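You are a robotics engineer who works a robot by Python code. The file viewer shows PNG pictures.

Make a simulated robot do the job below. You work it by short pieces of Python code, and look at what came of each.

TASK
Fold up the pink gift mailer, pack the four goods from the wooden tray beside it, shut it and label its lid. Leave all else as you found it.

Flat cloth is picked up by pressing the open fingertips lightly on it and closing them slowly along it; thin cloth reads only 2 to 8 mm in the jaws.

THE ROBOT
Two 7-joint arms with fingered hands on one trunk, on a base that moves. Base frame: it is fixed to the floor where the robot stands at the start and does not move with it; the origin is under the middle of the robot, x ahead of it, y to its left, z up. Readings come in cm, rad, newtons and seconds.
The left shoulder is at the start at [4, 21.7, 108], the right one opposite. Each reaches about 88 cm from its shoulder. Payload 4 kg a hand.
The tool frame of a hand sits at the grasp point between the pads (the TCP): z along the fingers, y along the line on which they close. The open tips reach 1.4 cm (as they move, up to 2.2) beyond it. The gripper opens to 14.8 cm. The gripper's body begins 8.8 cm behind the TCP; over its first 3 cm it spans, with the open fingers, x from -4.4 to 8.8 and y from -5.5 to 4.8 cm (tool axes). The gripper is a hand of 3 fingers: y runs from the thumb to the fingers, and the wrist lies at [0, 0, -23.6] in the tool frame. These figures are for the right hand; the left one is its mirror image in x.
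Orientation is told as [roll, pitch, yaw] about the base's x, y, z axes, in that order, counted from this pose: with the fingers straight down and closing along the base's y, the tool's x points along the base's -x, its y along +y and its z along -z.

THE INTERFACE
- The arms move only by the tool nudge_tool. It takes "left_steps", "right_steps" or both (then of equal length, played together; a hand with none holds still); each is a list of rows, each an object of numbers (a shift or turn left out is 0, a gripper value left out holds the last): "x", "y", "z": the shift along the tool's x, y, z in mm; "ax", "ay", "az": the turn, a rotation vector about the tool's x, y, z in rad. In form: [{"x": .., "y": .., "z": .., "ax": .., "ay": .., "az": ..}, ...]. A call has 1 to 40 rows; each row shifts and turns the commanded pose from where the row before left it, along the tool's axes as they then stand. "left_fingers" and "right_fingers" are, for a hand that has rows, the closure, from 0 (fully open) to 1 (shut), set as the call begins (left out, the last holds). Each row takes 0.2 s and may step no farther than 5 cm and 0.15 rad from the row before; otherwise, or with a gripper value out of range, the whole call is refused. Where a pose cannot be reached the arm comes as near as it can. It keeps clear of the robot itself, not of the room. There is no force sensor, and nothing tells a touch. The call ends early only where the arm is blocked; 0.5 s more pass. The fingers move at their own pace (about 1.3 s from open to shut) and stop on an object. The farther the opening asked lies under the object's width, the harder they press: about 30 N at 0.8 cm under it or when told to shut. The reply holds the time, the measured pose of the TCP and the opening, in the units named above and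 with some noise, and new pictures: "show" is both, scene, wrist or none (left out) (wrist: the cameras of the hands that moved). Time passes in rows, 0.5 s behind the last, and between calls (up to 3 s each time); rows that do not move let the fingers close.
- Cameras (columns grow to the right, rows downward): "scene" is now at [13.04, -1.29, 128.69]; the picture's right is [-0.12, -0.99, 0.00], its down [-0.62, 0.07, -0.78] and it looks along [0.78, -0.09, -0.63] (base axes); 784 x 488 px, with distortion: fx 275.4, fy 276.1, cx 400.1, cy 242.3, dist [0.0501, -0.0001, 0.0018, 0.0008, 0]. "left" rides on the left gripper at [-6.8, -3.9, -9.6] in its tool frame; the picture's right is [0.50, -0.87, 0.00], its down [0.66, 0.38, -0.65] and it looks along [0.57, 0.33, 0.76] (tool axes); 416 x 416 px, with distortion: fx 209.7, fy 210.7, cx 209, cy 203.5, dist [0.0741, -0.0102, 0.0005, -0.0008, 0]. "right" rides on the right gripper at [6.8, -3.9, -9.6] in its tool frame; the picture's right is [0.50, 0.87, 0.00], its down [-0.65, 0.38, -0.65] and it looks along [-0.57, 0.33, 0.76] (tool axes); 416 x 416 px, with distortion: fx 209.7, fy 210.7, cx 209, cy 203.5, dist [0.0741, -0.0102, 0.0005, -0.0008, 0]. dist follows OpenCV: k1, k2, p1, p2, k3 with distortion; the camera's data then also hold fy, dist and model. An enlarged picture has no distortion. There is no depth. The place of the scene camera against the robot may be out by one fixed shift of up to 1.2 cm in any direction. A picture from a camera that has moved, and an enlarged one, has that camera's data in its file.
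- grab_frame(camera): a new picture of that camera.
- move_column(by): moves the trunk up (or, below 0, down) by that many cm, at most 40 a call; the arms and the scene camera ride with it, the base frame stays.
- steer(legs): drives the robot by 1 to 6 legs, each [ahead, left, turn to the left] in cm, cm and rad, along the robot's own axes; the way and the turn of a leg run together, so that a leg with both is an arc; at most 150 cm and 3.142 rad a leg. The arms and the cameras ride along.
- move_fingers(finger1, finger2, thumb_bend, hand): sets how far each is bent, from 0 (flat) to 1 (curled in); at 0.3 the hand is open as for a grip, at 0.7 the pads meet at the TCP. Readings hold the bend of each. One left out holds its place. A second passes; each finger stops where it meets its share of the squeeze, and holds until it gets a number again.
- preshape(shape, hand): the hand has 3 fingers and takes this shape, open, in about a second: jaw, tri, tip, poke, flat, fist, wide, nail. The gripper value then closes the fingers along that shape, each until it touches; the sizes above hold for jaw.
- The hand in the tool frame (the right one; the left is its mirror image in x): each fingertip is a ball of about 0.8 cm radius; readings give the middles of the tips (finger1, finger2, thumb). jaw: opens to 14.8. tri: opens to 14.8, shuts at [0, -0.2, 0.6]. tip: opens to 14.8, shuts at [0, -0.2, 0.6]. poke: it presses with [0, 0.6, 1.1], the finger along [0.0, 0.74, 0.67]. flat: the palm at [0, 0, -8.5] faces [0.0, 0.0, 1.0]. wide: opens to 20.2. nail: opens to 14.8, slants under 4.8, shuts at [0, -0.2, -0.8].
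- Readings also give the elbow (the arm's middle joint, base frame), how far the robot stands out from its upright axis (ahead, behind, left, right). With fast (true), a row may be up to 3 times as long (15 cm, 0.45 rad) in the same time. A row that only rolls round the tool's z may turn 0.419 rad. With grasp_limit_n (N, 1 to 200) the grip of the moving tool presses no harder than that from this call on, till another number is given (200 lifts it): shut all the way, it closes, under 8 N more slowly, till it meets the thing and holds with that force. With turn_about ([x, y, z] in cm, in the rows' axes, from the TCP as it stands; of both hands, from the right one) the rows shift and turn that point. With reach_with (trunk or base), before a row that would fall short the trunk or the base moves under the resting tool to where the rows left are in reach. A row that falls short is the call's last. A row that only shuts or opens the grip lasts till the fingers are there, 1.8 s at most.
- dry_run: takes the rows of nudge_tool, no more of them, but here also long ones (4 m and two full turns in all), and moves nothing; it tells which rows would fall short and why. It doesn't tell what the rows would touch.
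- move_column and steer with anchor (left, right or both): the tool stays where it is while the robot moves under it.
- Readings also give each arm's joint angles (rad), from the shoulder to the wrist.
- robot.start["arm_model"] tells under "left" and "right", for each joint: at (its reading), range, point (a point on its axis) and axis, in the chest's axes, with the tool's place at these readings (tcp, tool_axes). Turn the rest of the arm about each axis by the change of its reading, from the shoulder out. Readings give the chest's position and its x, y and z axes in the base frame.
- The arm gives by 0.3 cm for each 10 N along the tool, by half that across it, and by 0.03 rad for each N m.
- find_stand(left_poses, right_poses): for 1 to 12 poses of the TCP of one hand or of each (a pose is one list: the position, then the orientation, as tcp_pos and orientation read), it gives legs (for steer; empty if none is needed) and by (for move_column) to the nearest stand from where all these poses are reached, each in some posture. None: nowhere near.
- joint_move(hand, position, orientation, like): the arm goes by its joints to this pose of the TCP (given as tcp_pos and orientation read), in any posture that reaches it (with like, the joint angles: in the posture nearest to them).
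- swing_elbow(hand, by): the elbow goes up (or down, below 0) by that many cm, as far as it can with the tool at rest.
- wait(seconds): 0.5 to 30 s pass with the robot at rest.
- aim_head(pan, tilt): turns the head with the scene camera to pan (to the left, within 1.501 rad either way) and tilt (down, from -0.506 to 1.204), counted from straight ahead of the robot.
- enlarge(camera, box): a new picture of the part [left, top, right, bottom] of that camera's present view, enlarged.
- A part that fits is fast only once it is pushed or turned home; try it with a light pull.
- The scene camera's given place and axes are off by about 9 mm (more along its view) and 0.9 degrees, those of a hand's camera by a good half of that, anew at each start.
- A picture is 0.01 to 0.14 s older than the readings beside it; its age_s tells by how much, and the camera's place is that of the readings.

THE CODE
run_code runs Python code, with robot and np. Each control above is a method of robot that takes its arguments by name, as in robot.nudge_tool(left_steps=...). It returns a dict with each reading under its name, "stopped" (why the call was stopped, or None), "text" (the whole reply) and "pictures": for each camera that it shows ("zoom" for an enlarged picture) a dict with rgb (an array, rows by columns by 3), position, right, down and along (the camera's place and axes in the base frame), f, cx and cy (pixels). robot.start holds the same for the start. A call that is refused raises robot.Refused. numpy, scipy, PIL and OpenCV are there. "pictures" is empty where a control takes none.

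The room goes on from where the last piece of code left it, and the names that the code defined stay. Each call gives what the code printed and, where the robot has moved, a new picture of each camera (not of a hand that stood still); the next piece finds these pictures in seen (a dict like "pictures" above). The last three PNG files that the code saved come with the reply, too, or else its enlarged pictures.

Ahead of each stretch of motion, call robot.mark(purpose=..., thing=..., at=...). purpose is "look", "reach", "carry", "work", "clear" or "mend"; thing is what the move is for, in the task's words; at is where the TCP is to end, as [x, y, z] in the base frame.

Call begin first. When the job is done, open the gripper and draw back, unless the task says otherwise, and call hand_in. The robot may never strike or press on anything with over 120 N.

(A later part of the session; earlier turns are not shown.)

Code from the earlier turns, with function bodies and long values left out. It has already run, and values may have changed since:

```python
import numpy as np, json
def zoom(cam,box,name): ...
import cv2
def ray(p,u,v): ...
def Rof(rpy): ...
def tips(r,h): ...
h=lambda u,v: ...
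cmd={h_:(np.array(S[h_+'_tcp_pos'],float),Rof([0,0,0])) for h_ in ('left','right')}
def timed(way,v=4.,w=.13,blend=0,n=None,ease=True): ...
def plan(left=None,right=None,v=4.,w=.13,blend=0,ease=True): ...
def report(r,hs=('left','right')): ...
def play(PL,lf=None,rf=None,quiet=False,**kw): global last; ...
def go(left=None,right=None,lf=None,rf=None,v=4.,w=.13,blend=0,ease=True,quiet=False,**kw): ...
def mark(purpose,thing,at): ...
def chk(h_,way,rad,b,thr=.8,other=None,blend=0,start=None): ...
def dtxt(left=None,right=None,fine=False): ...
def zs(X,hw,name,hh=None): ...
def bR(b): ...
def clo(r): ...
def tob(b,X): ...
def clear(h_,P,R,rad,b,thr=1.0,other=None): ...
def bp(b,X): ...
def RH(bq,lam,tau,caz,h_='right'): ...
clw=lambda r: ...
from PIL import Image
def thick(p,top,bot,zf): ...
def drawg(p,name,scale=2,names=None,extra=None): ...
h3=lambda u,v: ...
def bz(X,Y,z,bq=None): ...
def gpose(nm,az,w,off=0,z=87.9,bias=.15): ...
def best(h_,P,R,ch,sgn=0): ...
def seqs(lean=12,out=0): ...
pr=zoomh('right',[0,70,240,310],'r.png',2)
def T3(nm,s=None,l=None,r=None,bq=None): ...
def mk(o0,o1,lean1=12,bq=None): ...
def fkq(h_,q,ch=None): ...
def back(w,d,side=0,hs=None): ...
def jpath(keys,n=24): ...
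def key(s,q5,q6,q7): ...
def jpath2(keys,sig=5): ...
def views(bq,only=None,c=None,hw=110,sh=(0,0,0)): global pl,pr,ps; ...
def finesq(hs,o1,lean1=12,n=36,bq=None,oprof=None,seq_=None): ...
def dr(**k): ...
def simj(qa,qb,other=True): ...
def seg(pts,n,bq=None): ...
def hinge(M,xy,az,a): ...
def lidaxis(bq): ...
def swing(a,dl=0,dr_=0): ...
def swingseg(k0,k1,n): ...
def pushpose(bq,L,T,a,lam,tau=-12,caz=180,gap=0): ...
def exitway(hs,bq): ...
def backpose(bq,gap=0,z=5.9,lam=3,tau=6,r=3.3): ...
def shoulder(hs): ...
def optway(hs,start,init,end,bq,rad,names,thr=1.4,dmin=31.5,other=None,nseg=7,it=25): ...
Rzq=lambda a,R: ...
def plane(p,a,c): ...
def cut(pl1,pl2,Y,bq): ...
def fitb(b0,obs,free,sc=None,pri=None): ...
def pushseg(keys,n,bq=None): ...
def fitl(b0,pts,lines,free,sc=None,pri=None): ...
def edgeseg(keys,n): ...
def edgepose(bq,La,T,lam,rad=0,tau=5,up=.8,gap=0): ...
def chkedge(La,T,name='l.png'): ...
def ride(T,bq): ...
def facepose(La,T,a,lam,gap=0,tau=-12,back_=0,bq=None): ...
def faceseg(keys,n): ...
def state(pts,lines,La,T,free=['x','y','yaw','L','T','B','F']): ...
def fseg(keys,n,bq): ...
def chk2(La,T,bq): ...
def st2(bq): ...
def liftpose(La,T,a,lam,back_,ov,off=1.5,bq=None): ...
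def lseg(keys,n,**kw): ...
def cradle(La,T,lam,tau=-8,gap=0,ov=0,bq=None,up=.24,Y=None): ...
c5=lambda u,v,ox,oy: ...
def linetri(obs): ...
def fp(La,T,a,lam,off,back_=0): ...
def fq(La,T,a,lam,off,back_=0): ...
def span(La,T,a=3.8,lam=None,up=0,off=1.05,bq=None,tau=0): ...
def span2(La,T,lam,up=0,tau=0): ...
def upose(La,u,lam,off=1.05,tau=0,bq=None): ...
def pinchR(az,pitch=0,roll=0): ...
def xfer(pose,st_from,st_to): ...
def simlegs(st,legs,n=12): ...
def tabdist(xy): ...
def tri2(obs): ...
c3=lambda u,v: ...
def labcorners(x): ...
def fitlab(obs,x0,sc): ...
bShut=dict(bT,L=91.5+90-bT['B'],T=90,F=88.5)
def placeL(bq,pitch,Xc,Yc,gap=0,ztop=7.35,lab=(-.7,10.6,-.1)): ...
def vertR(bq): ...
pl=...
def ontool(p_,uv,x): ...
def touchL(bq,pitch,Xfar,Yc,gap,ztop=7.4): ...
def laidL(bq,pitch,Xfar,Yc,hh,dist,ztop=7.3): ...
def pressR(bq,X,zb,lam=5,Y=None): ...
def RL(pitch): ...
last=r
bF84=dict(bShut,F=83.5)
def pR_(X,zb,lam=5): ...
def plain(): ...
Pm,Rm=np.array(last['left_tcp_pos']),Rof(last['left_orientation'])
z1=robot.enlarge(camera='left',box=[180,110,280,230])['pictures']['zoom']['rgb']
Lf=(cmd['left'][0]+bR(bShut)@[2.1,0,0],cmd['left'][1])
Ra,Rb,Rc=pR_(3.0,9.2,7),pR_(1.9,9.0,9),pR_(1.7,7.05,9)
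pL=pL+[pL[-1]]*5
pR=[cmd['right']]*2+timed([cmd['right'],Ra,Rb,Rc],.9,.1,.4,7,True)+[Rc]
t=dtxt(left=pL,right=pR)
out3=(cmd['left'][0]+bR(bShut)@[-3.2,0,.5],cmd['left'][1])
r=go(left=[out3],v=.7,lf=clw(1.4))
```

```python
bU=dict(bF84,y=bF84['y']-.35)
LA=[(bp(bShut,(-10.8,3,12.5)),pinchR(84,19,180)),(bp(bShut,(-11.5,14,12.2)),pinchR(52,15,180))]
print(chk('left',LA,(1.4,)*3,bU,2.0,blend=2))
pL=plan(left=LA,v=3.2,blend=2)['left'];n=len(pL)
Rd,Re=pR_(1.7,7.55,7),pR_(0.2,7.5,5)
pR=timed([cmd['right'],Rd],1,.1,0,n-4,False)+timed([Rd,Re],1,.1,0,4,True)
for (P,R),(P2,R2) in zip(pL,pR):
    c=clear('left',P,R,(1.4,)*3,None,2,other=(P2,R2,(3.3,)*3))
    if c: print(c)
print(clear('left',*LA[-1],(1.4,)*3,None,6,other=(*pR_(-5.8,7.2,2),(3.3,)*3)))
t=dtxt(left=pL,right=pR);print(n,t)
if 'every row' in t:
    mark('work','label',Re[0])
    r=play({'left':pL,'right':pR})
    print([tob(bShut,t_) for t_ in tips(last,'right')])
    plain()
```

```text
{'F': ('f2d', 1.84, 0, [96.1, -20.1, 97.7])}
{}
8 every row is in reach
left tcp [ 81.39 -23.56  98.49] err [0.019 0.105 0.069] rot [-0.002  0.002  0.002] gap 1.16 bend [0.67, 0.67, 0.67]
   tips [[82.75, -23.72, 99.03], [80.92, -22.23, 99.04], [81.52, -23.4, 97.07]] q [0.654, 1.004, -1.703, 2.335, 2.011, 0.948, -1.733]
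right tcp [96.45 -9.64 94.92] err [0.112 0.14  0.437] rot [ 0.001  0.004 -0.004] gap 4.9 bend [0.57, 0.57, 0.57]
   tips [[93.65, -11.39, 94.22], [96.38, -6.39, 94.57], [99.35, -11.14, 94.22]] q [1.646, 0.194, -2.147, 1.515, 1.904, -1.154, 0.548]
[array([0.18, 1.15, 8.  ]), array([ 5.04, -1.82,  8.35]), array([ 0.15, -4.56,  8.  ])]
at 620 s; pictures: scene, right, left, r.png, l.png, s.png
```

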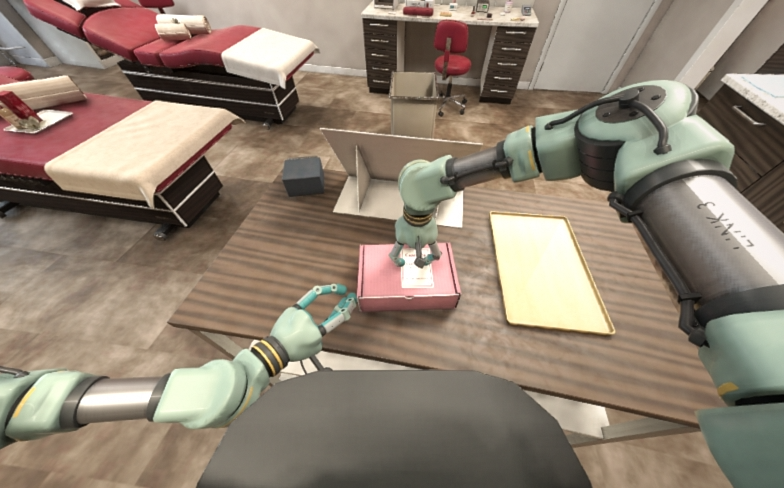

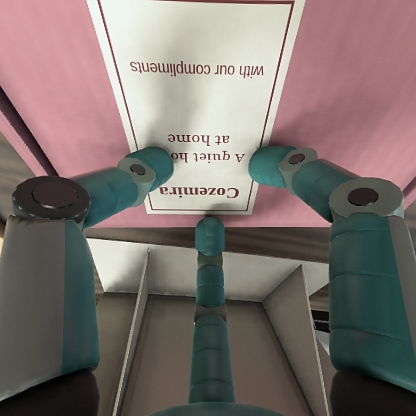

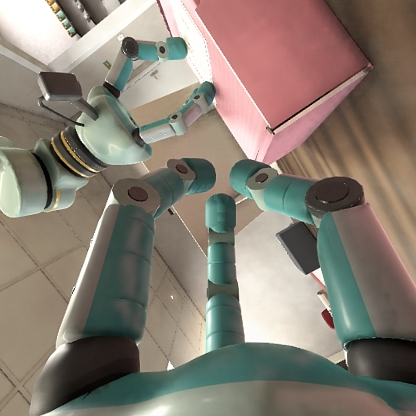

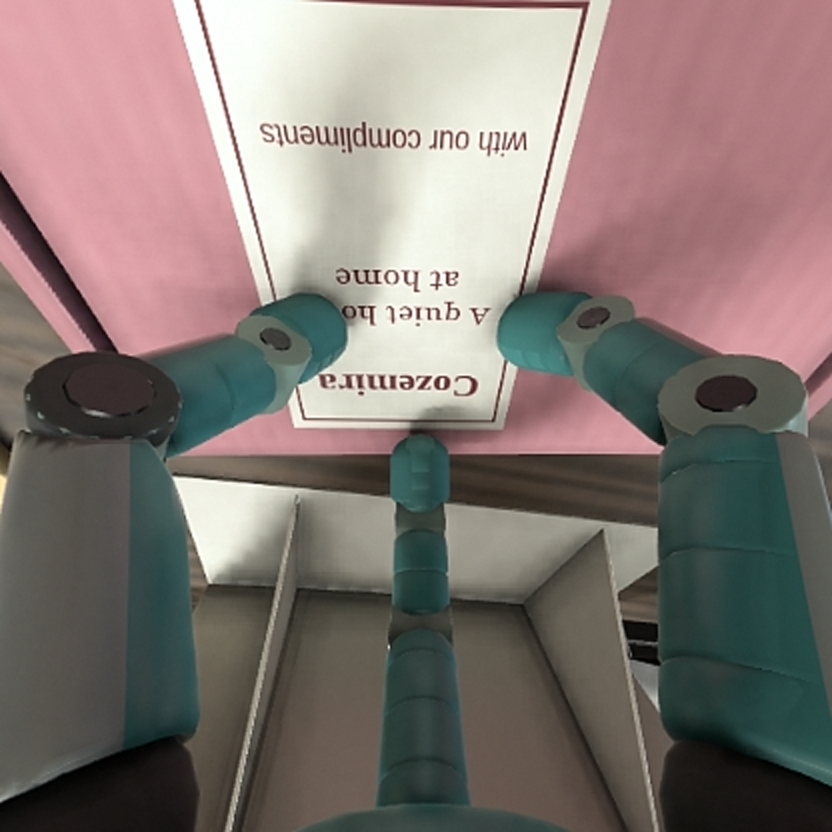

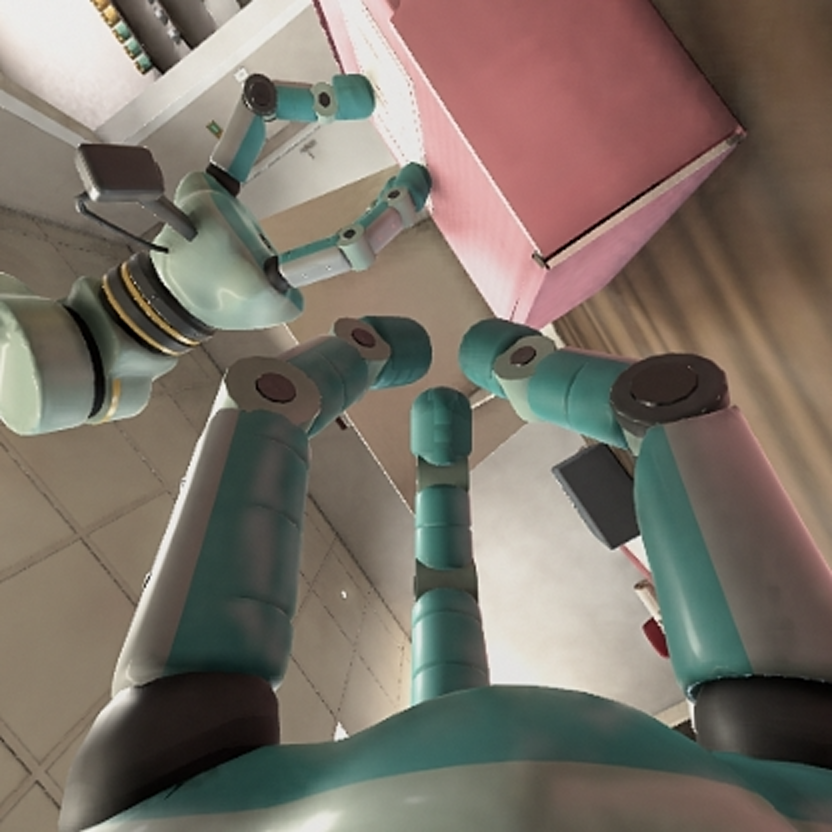

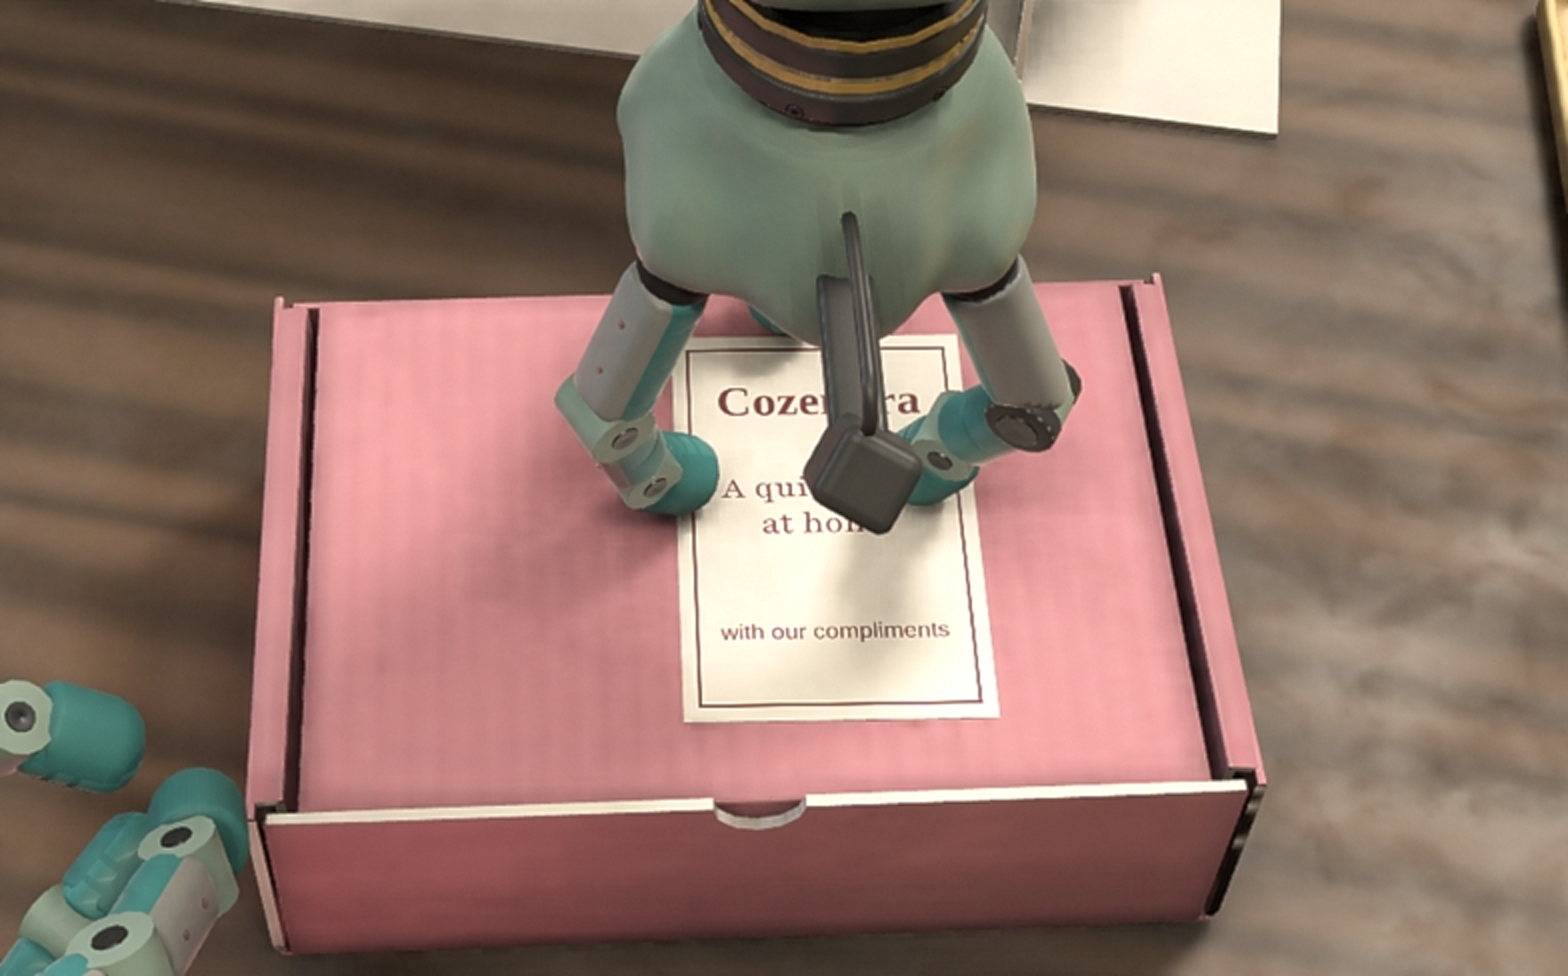

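```python
YC=-2.25
W=[pR_(-1.5,7.47,2),pR_(-5.4,7.38,1)]
print(chk('right',W,(3.3,)*3,None,6,other=(*cmd['left'],(1.4,)*3)))
t=dtxt(right=W);print(t)
if 'every row' in t:
    mark('work','label',W[-1][0])
    r=go(right=W,v=1.0,blend=1)
    print([tob(bShut,t_) for t_ in tips(last,'right')])
    plain()
```

```text
{}
every row is in reach
right tcp [ 97.04 -14.96  94.7 ] err [0.087 0.347 0.45 ] rot [ 0.006  0.004 -0.005] gap 4.92 bend [0.57, 0.57, 0.57]
   tips [[94.35, -16.52, 94.13], [96.88, -11.65, 94.17], [99.95, -16.51, 94.11]] q [1.669, 0.229, -2.173, 1.693, 1.883, -1.147, 0.665]
[array([-4.99,  0.69,  7.91]), array([-0.24, -2.07,  7.95]), array([-5.24, -4.9 ,  7.89])]
at 622 s; pictures: scene, right, r.png, l.png, s.png
```

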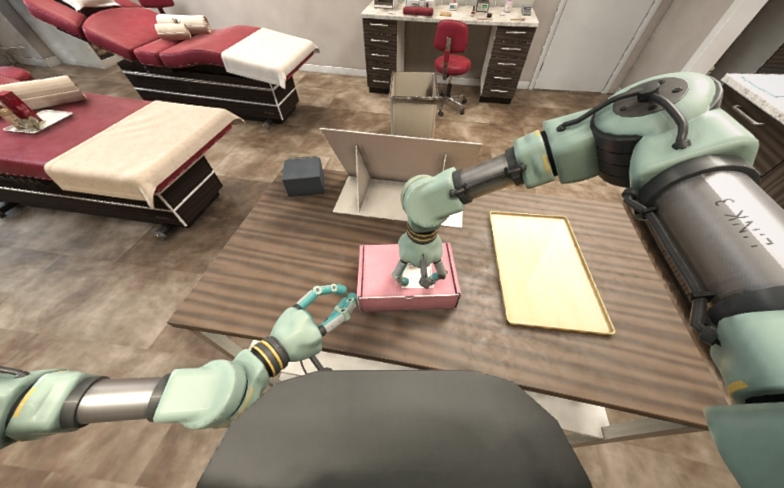

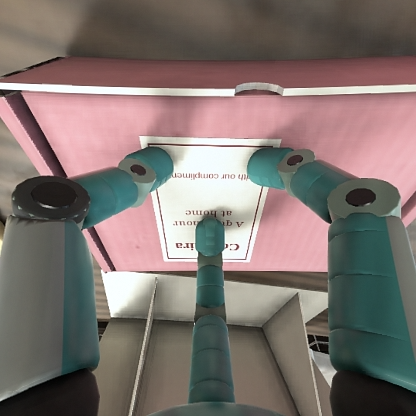

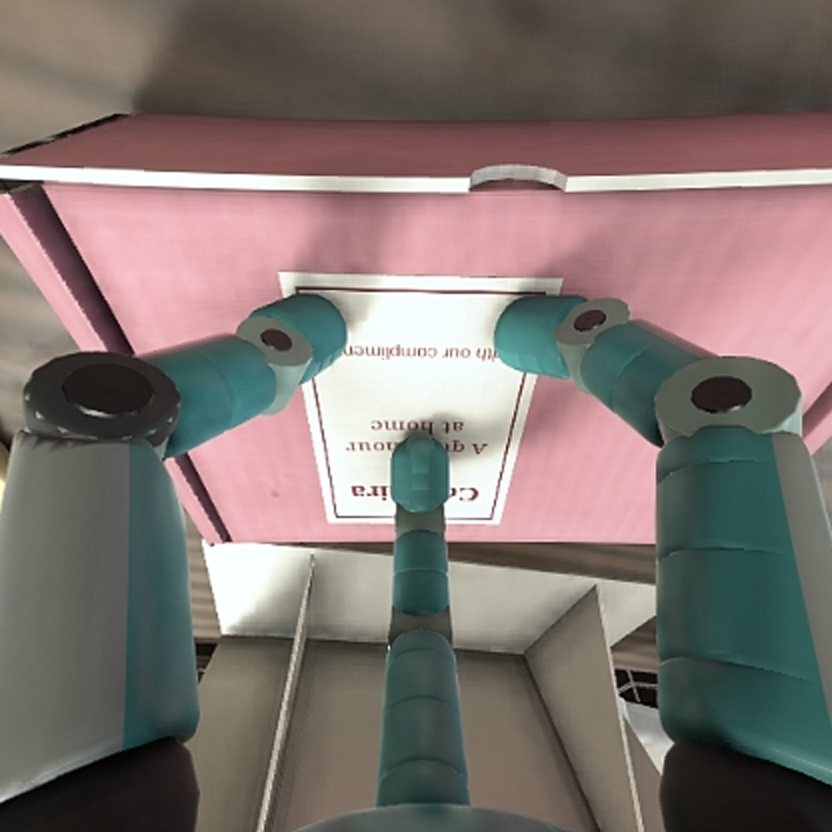

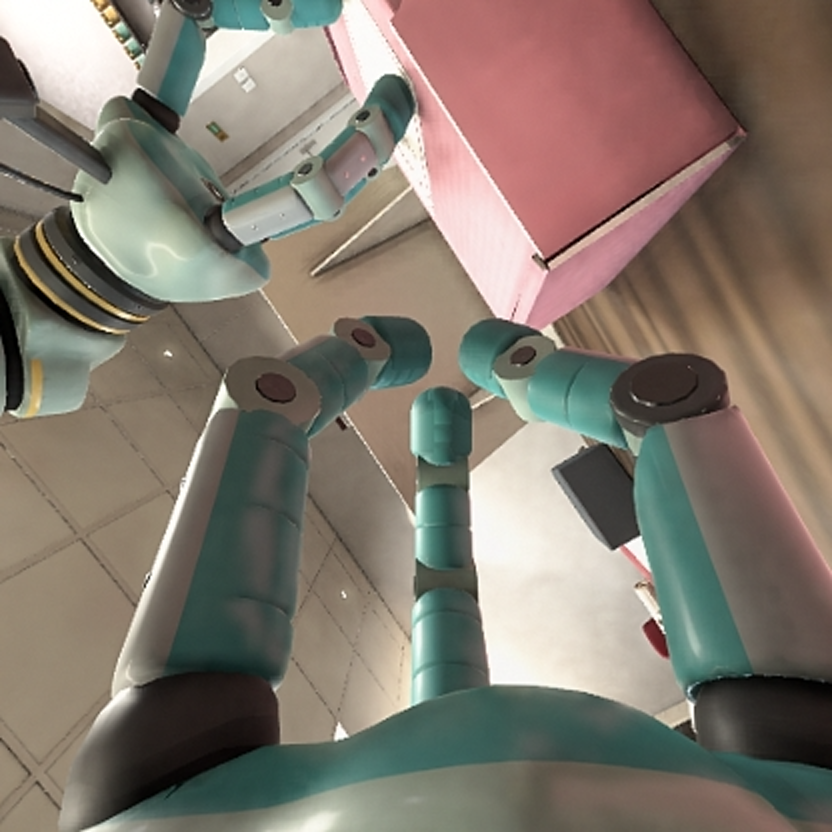

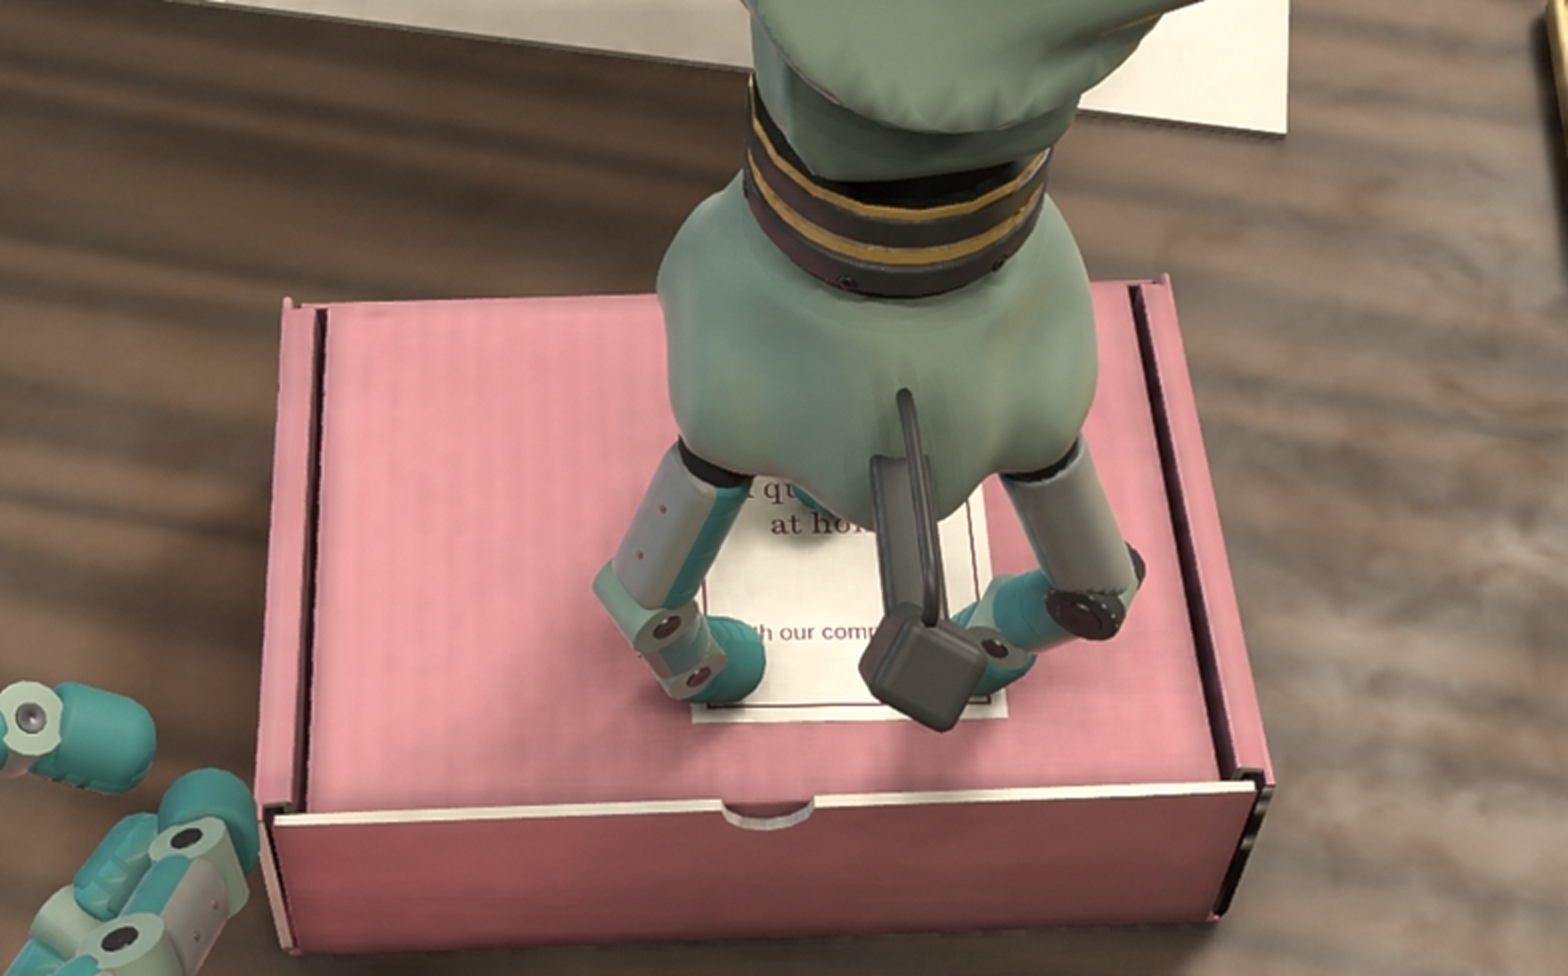

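```python
Rv=RH(bShut,0,0,180,'right');errR=np.array([.12,.05,0])
def cR(X,zb): return (bp(bShut,(X,-2.2,zb+.6))-errR,Rv)
mark('work','label',cR(3.4,7.6)[0])
r=play({'right':[cR(-4.3,9.0)]},quiet=True)
pW=timed([cmd['right'],cR(-4.8,8.9),cR(-4.8,7.4)],.7,.1,.3,4,False)+timed([cR(-4.8,7.4),cR(3.5,7.6)],1.3,.1,0,None,True)+[cR(3.6,8.4),cR(3.6,10.2)]
t=dtxt(right=pW);print(t)
if 'every row' in t:
    r=play({'right':pW},rf=clo(1.5))
    print([tob(bShut,t_) for t_ in tips(last,'right')])
    plain()
```

```text
every row is in reach
right tcp [96.97 -7.6  96.99] err [ 0.259  0.258 -0.031] rot [ 0.     0.001 -0.004] gap 1.32 bend [0.66, 0.66, 0.66]
   tips [[95.7, -8.4, 96.35], [96.88, -6.01, 96.4], [98.28, -8.31, 96.46]] q [1.635, 0.19, -2.077, 1.354, 2.115, -1.297, 0.379]
[array([ 3.06, -1.04, 10.13]), array([ 5.39, -2.34, 10.18]), array([ 3.03, -3.62, 10.24])]
at 627 s; pictures: scene, right, r.png, l.png, s.png
```

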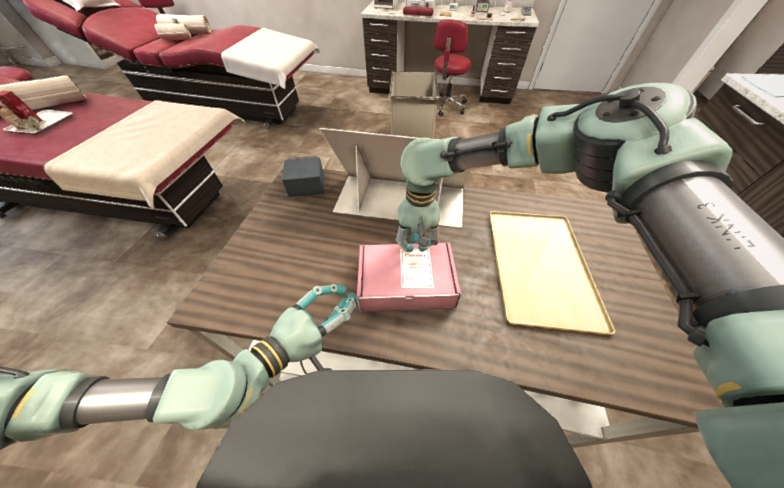

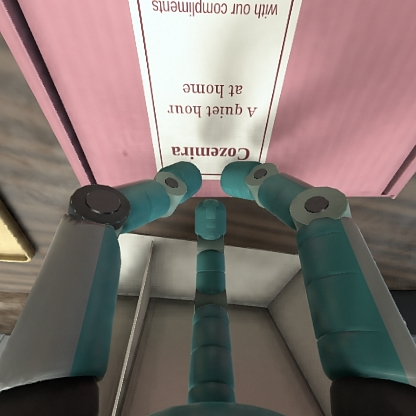

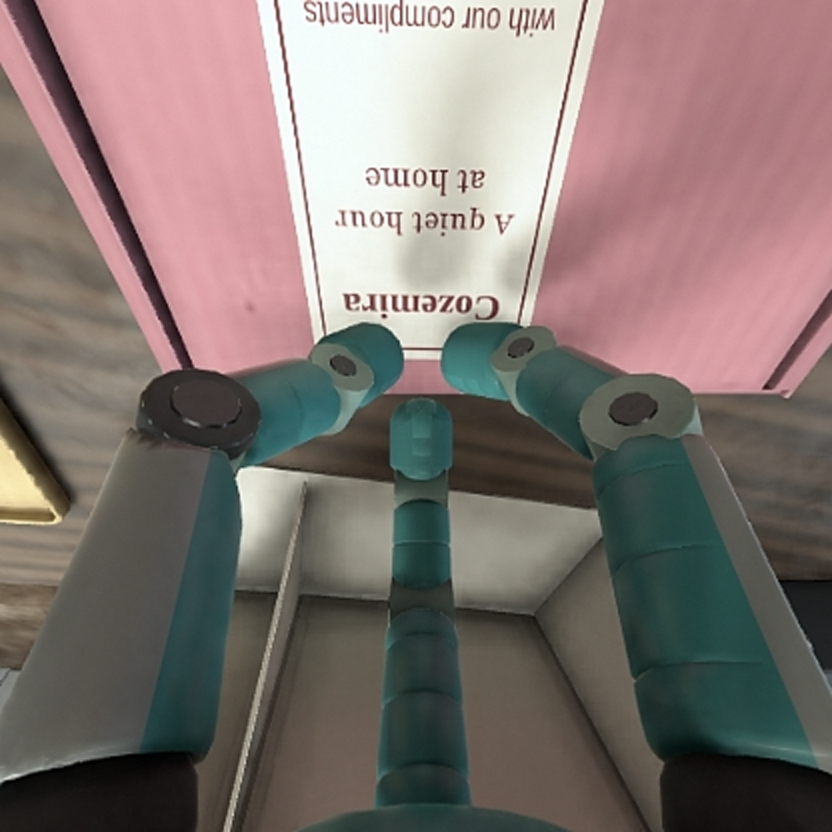

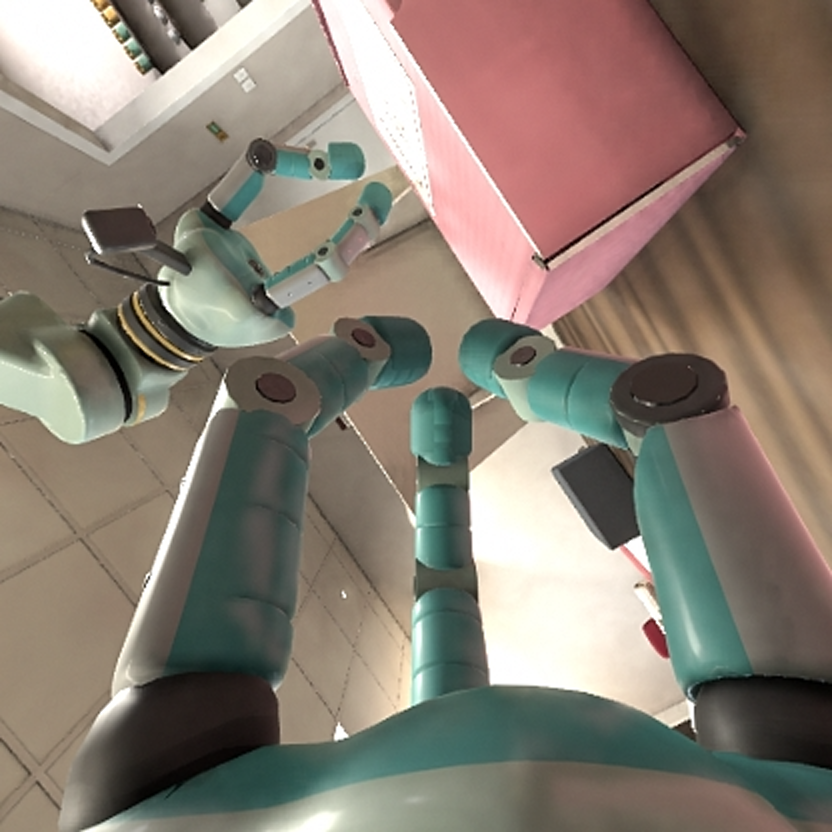

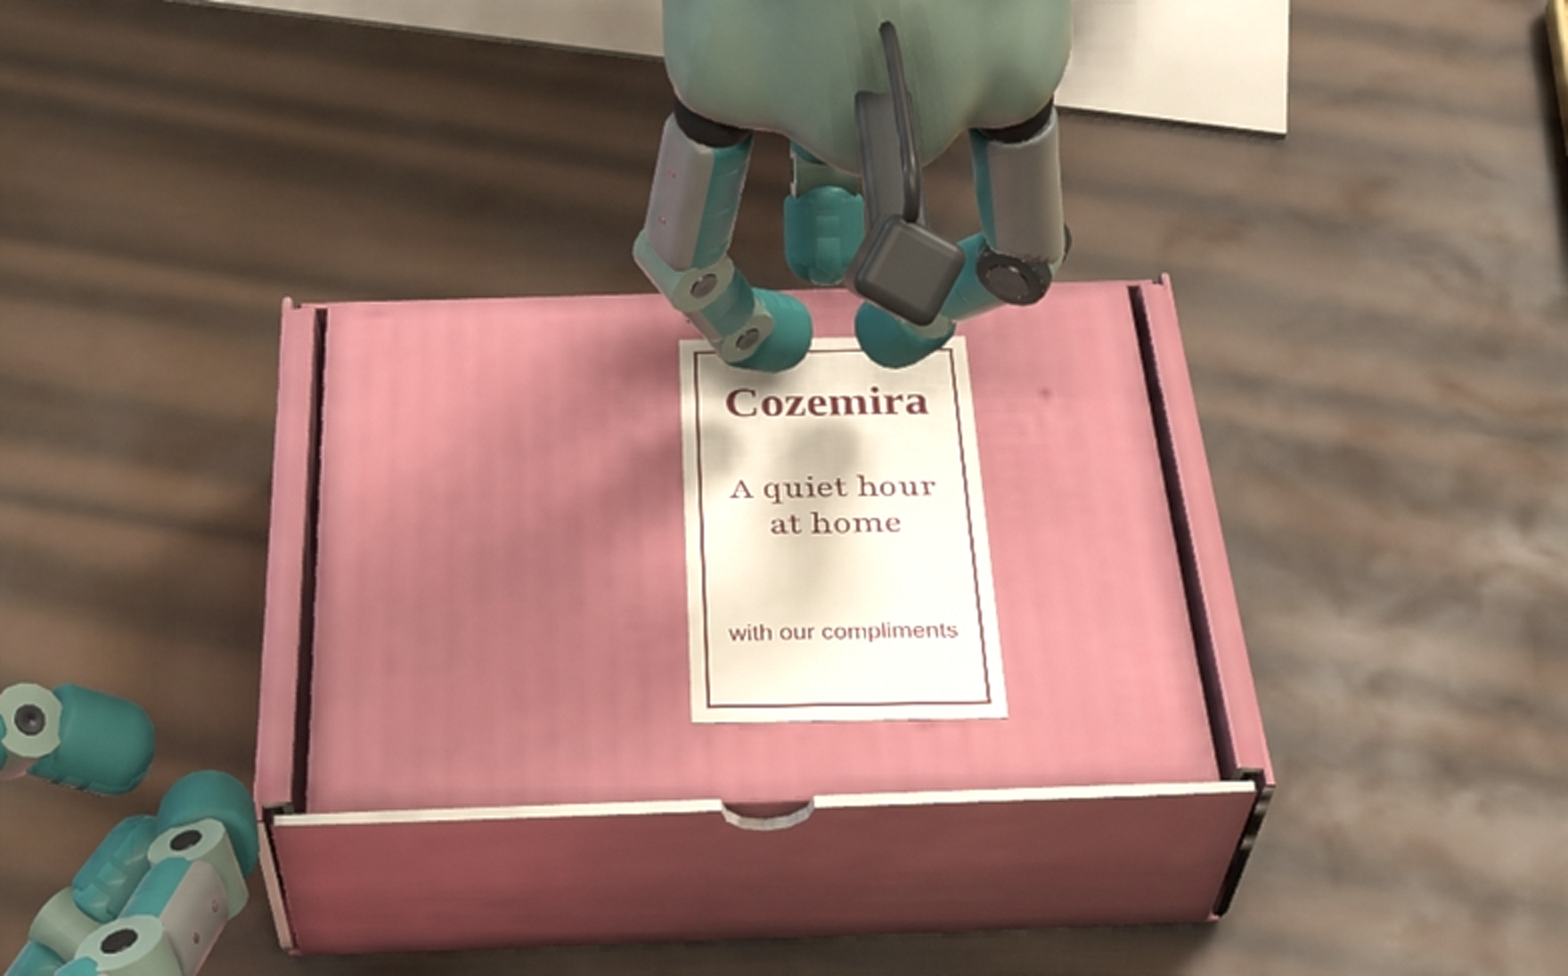

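```python
WL=[(np.array([68.,-26.5,108]),pinchR(38,25,180))]
WR=[(np.array([114.,-20.,108.5]),Rv)]
print(chk('left',WL,(7.5,)*3,bU,3),chk('right',WR,(8.2,)*3,bU,3),clear('left',*cmd['left'],(7.5,)*3,bU,3))
PL=plan(left=WL,right=WR,v=4);t=dtxt(left=PL['left'],right=PL['right']);print(t)
if 'every row' in t:
    mark('clear','mailer',WR[0][0])
    r=play(PL,lf=clw(7.5),rf=0)
    ps=zs(bz(0,0,92),62,'s.png');Image.fromarray(cv2.resize(ps['rgb'],None,fx=2,fy=2,interpolation=cv2.INTER_CUBIC)).save('s.png')
    pz=zoom('scene',[240,100,660,362],'z.png')
```

```text
{} {'oR': ('f2t', 2.94, 0, [97.4, -8.3, 97.5]), 'sR': ('f2t', 2.62, 0, [97.4, -8.3, 97.5]), 'iR': ('f2t', 2.62, 0, [97.4, -8.3, 97.5]), 'lid': ('f0t', 2.63, 0, [97.4, -8.3, 97.5]), 'dR': ('f2t', 2.7, 0, [97.4, -8.3, 97.5])} {}
every row is in reach
left tcp [ 68.13 -26.49 108.16] err [0.13 0.01 0.16] rot [ 0.001  0.    -0.003] gap 13.31 bend [0.34, 0.34, 0.34]
   tips [[73.77, -30.36, 111.18], [65.69, -20.1, 111.26], [66.02, -28.05, 101.1]] q [0.948, 1.628, -1.573, 2.407, 2.45, -0.03, -1.347]
right tcp [114.22 -20.01 108.31] err [ 0.22 -0.01 -0.19] rot [ 0.     0.001 -0.004] gap 14.55 bend [0.3, 0.3, 0.31]
   tips [[107.26, -24.41, 107.75], [113.83, -11.74, 107.7], [121.44, -23.72, 107.86]] q [2.04, 0.756, -2.197, 2.103, 2.114, -1.363, 0.504]
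at 630 s; pictures: scene, right, left, s.png, z.png
```

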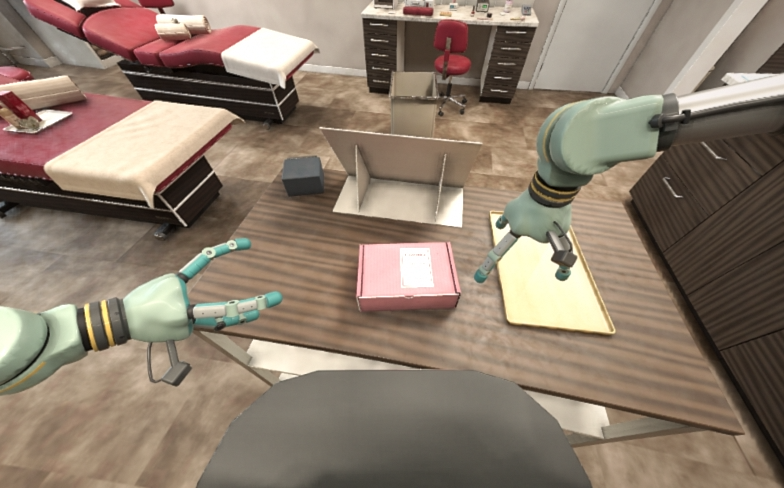

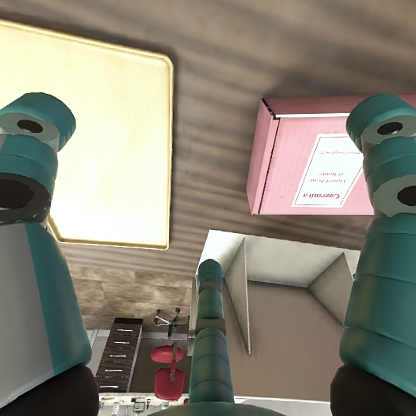

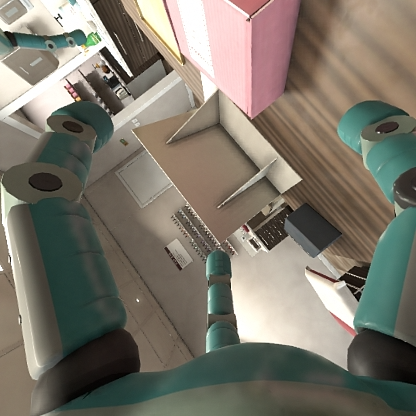

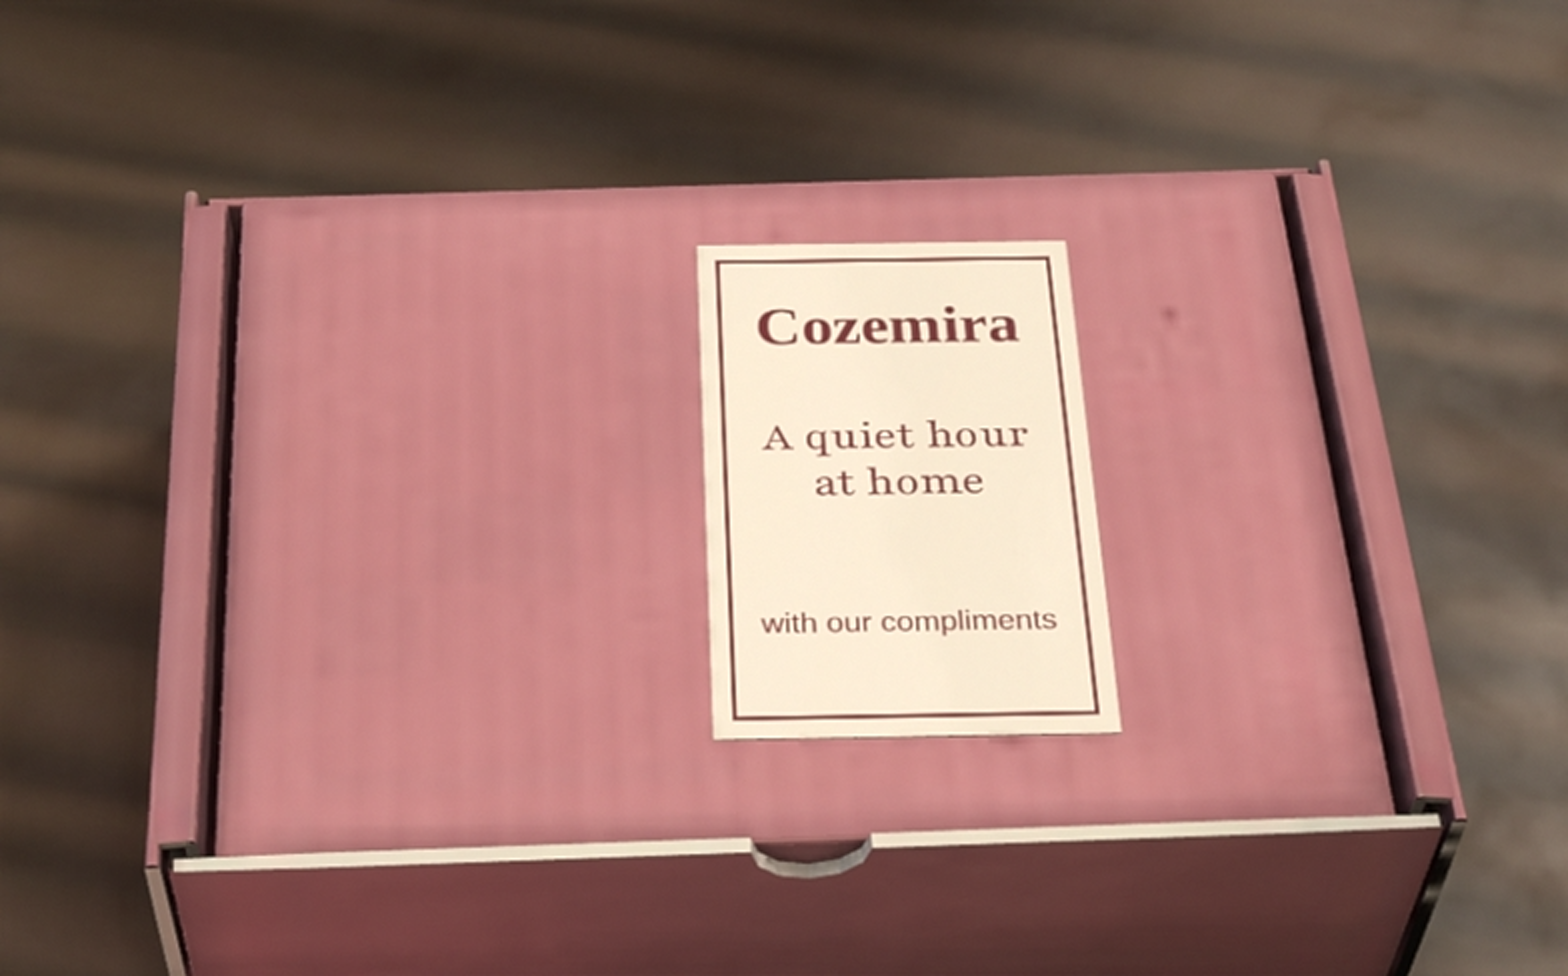

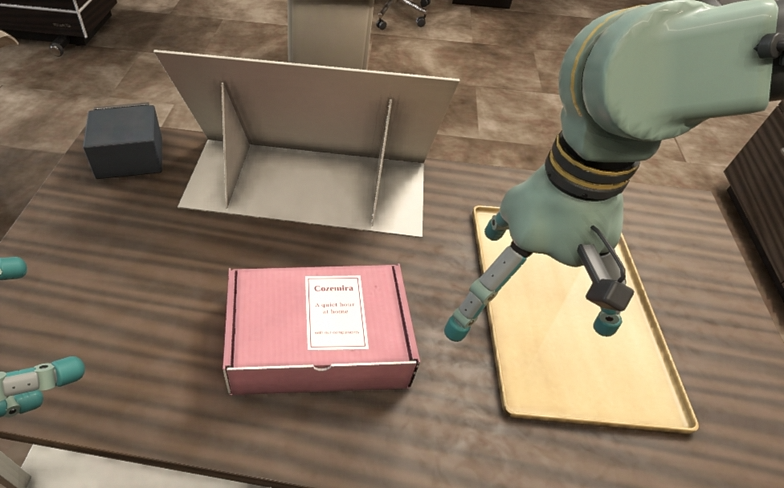

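Request:
hand_in()

```text
Handed in.
```

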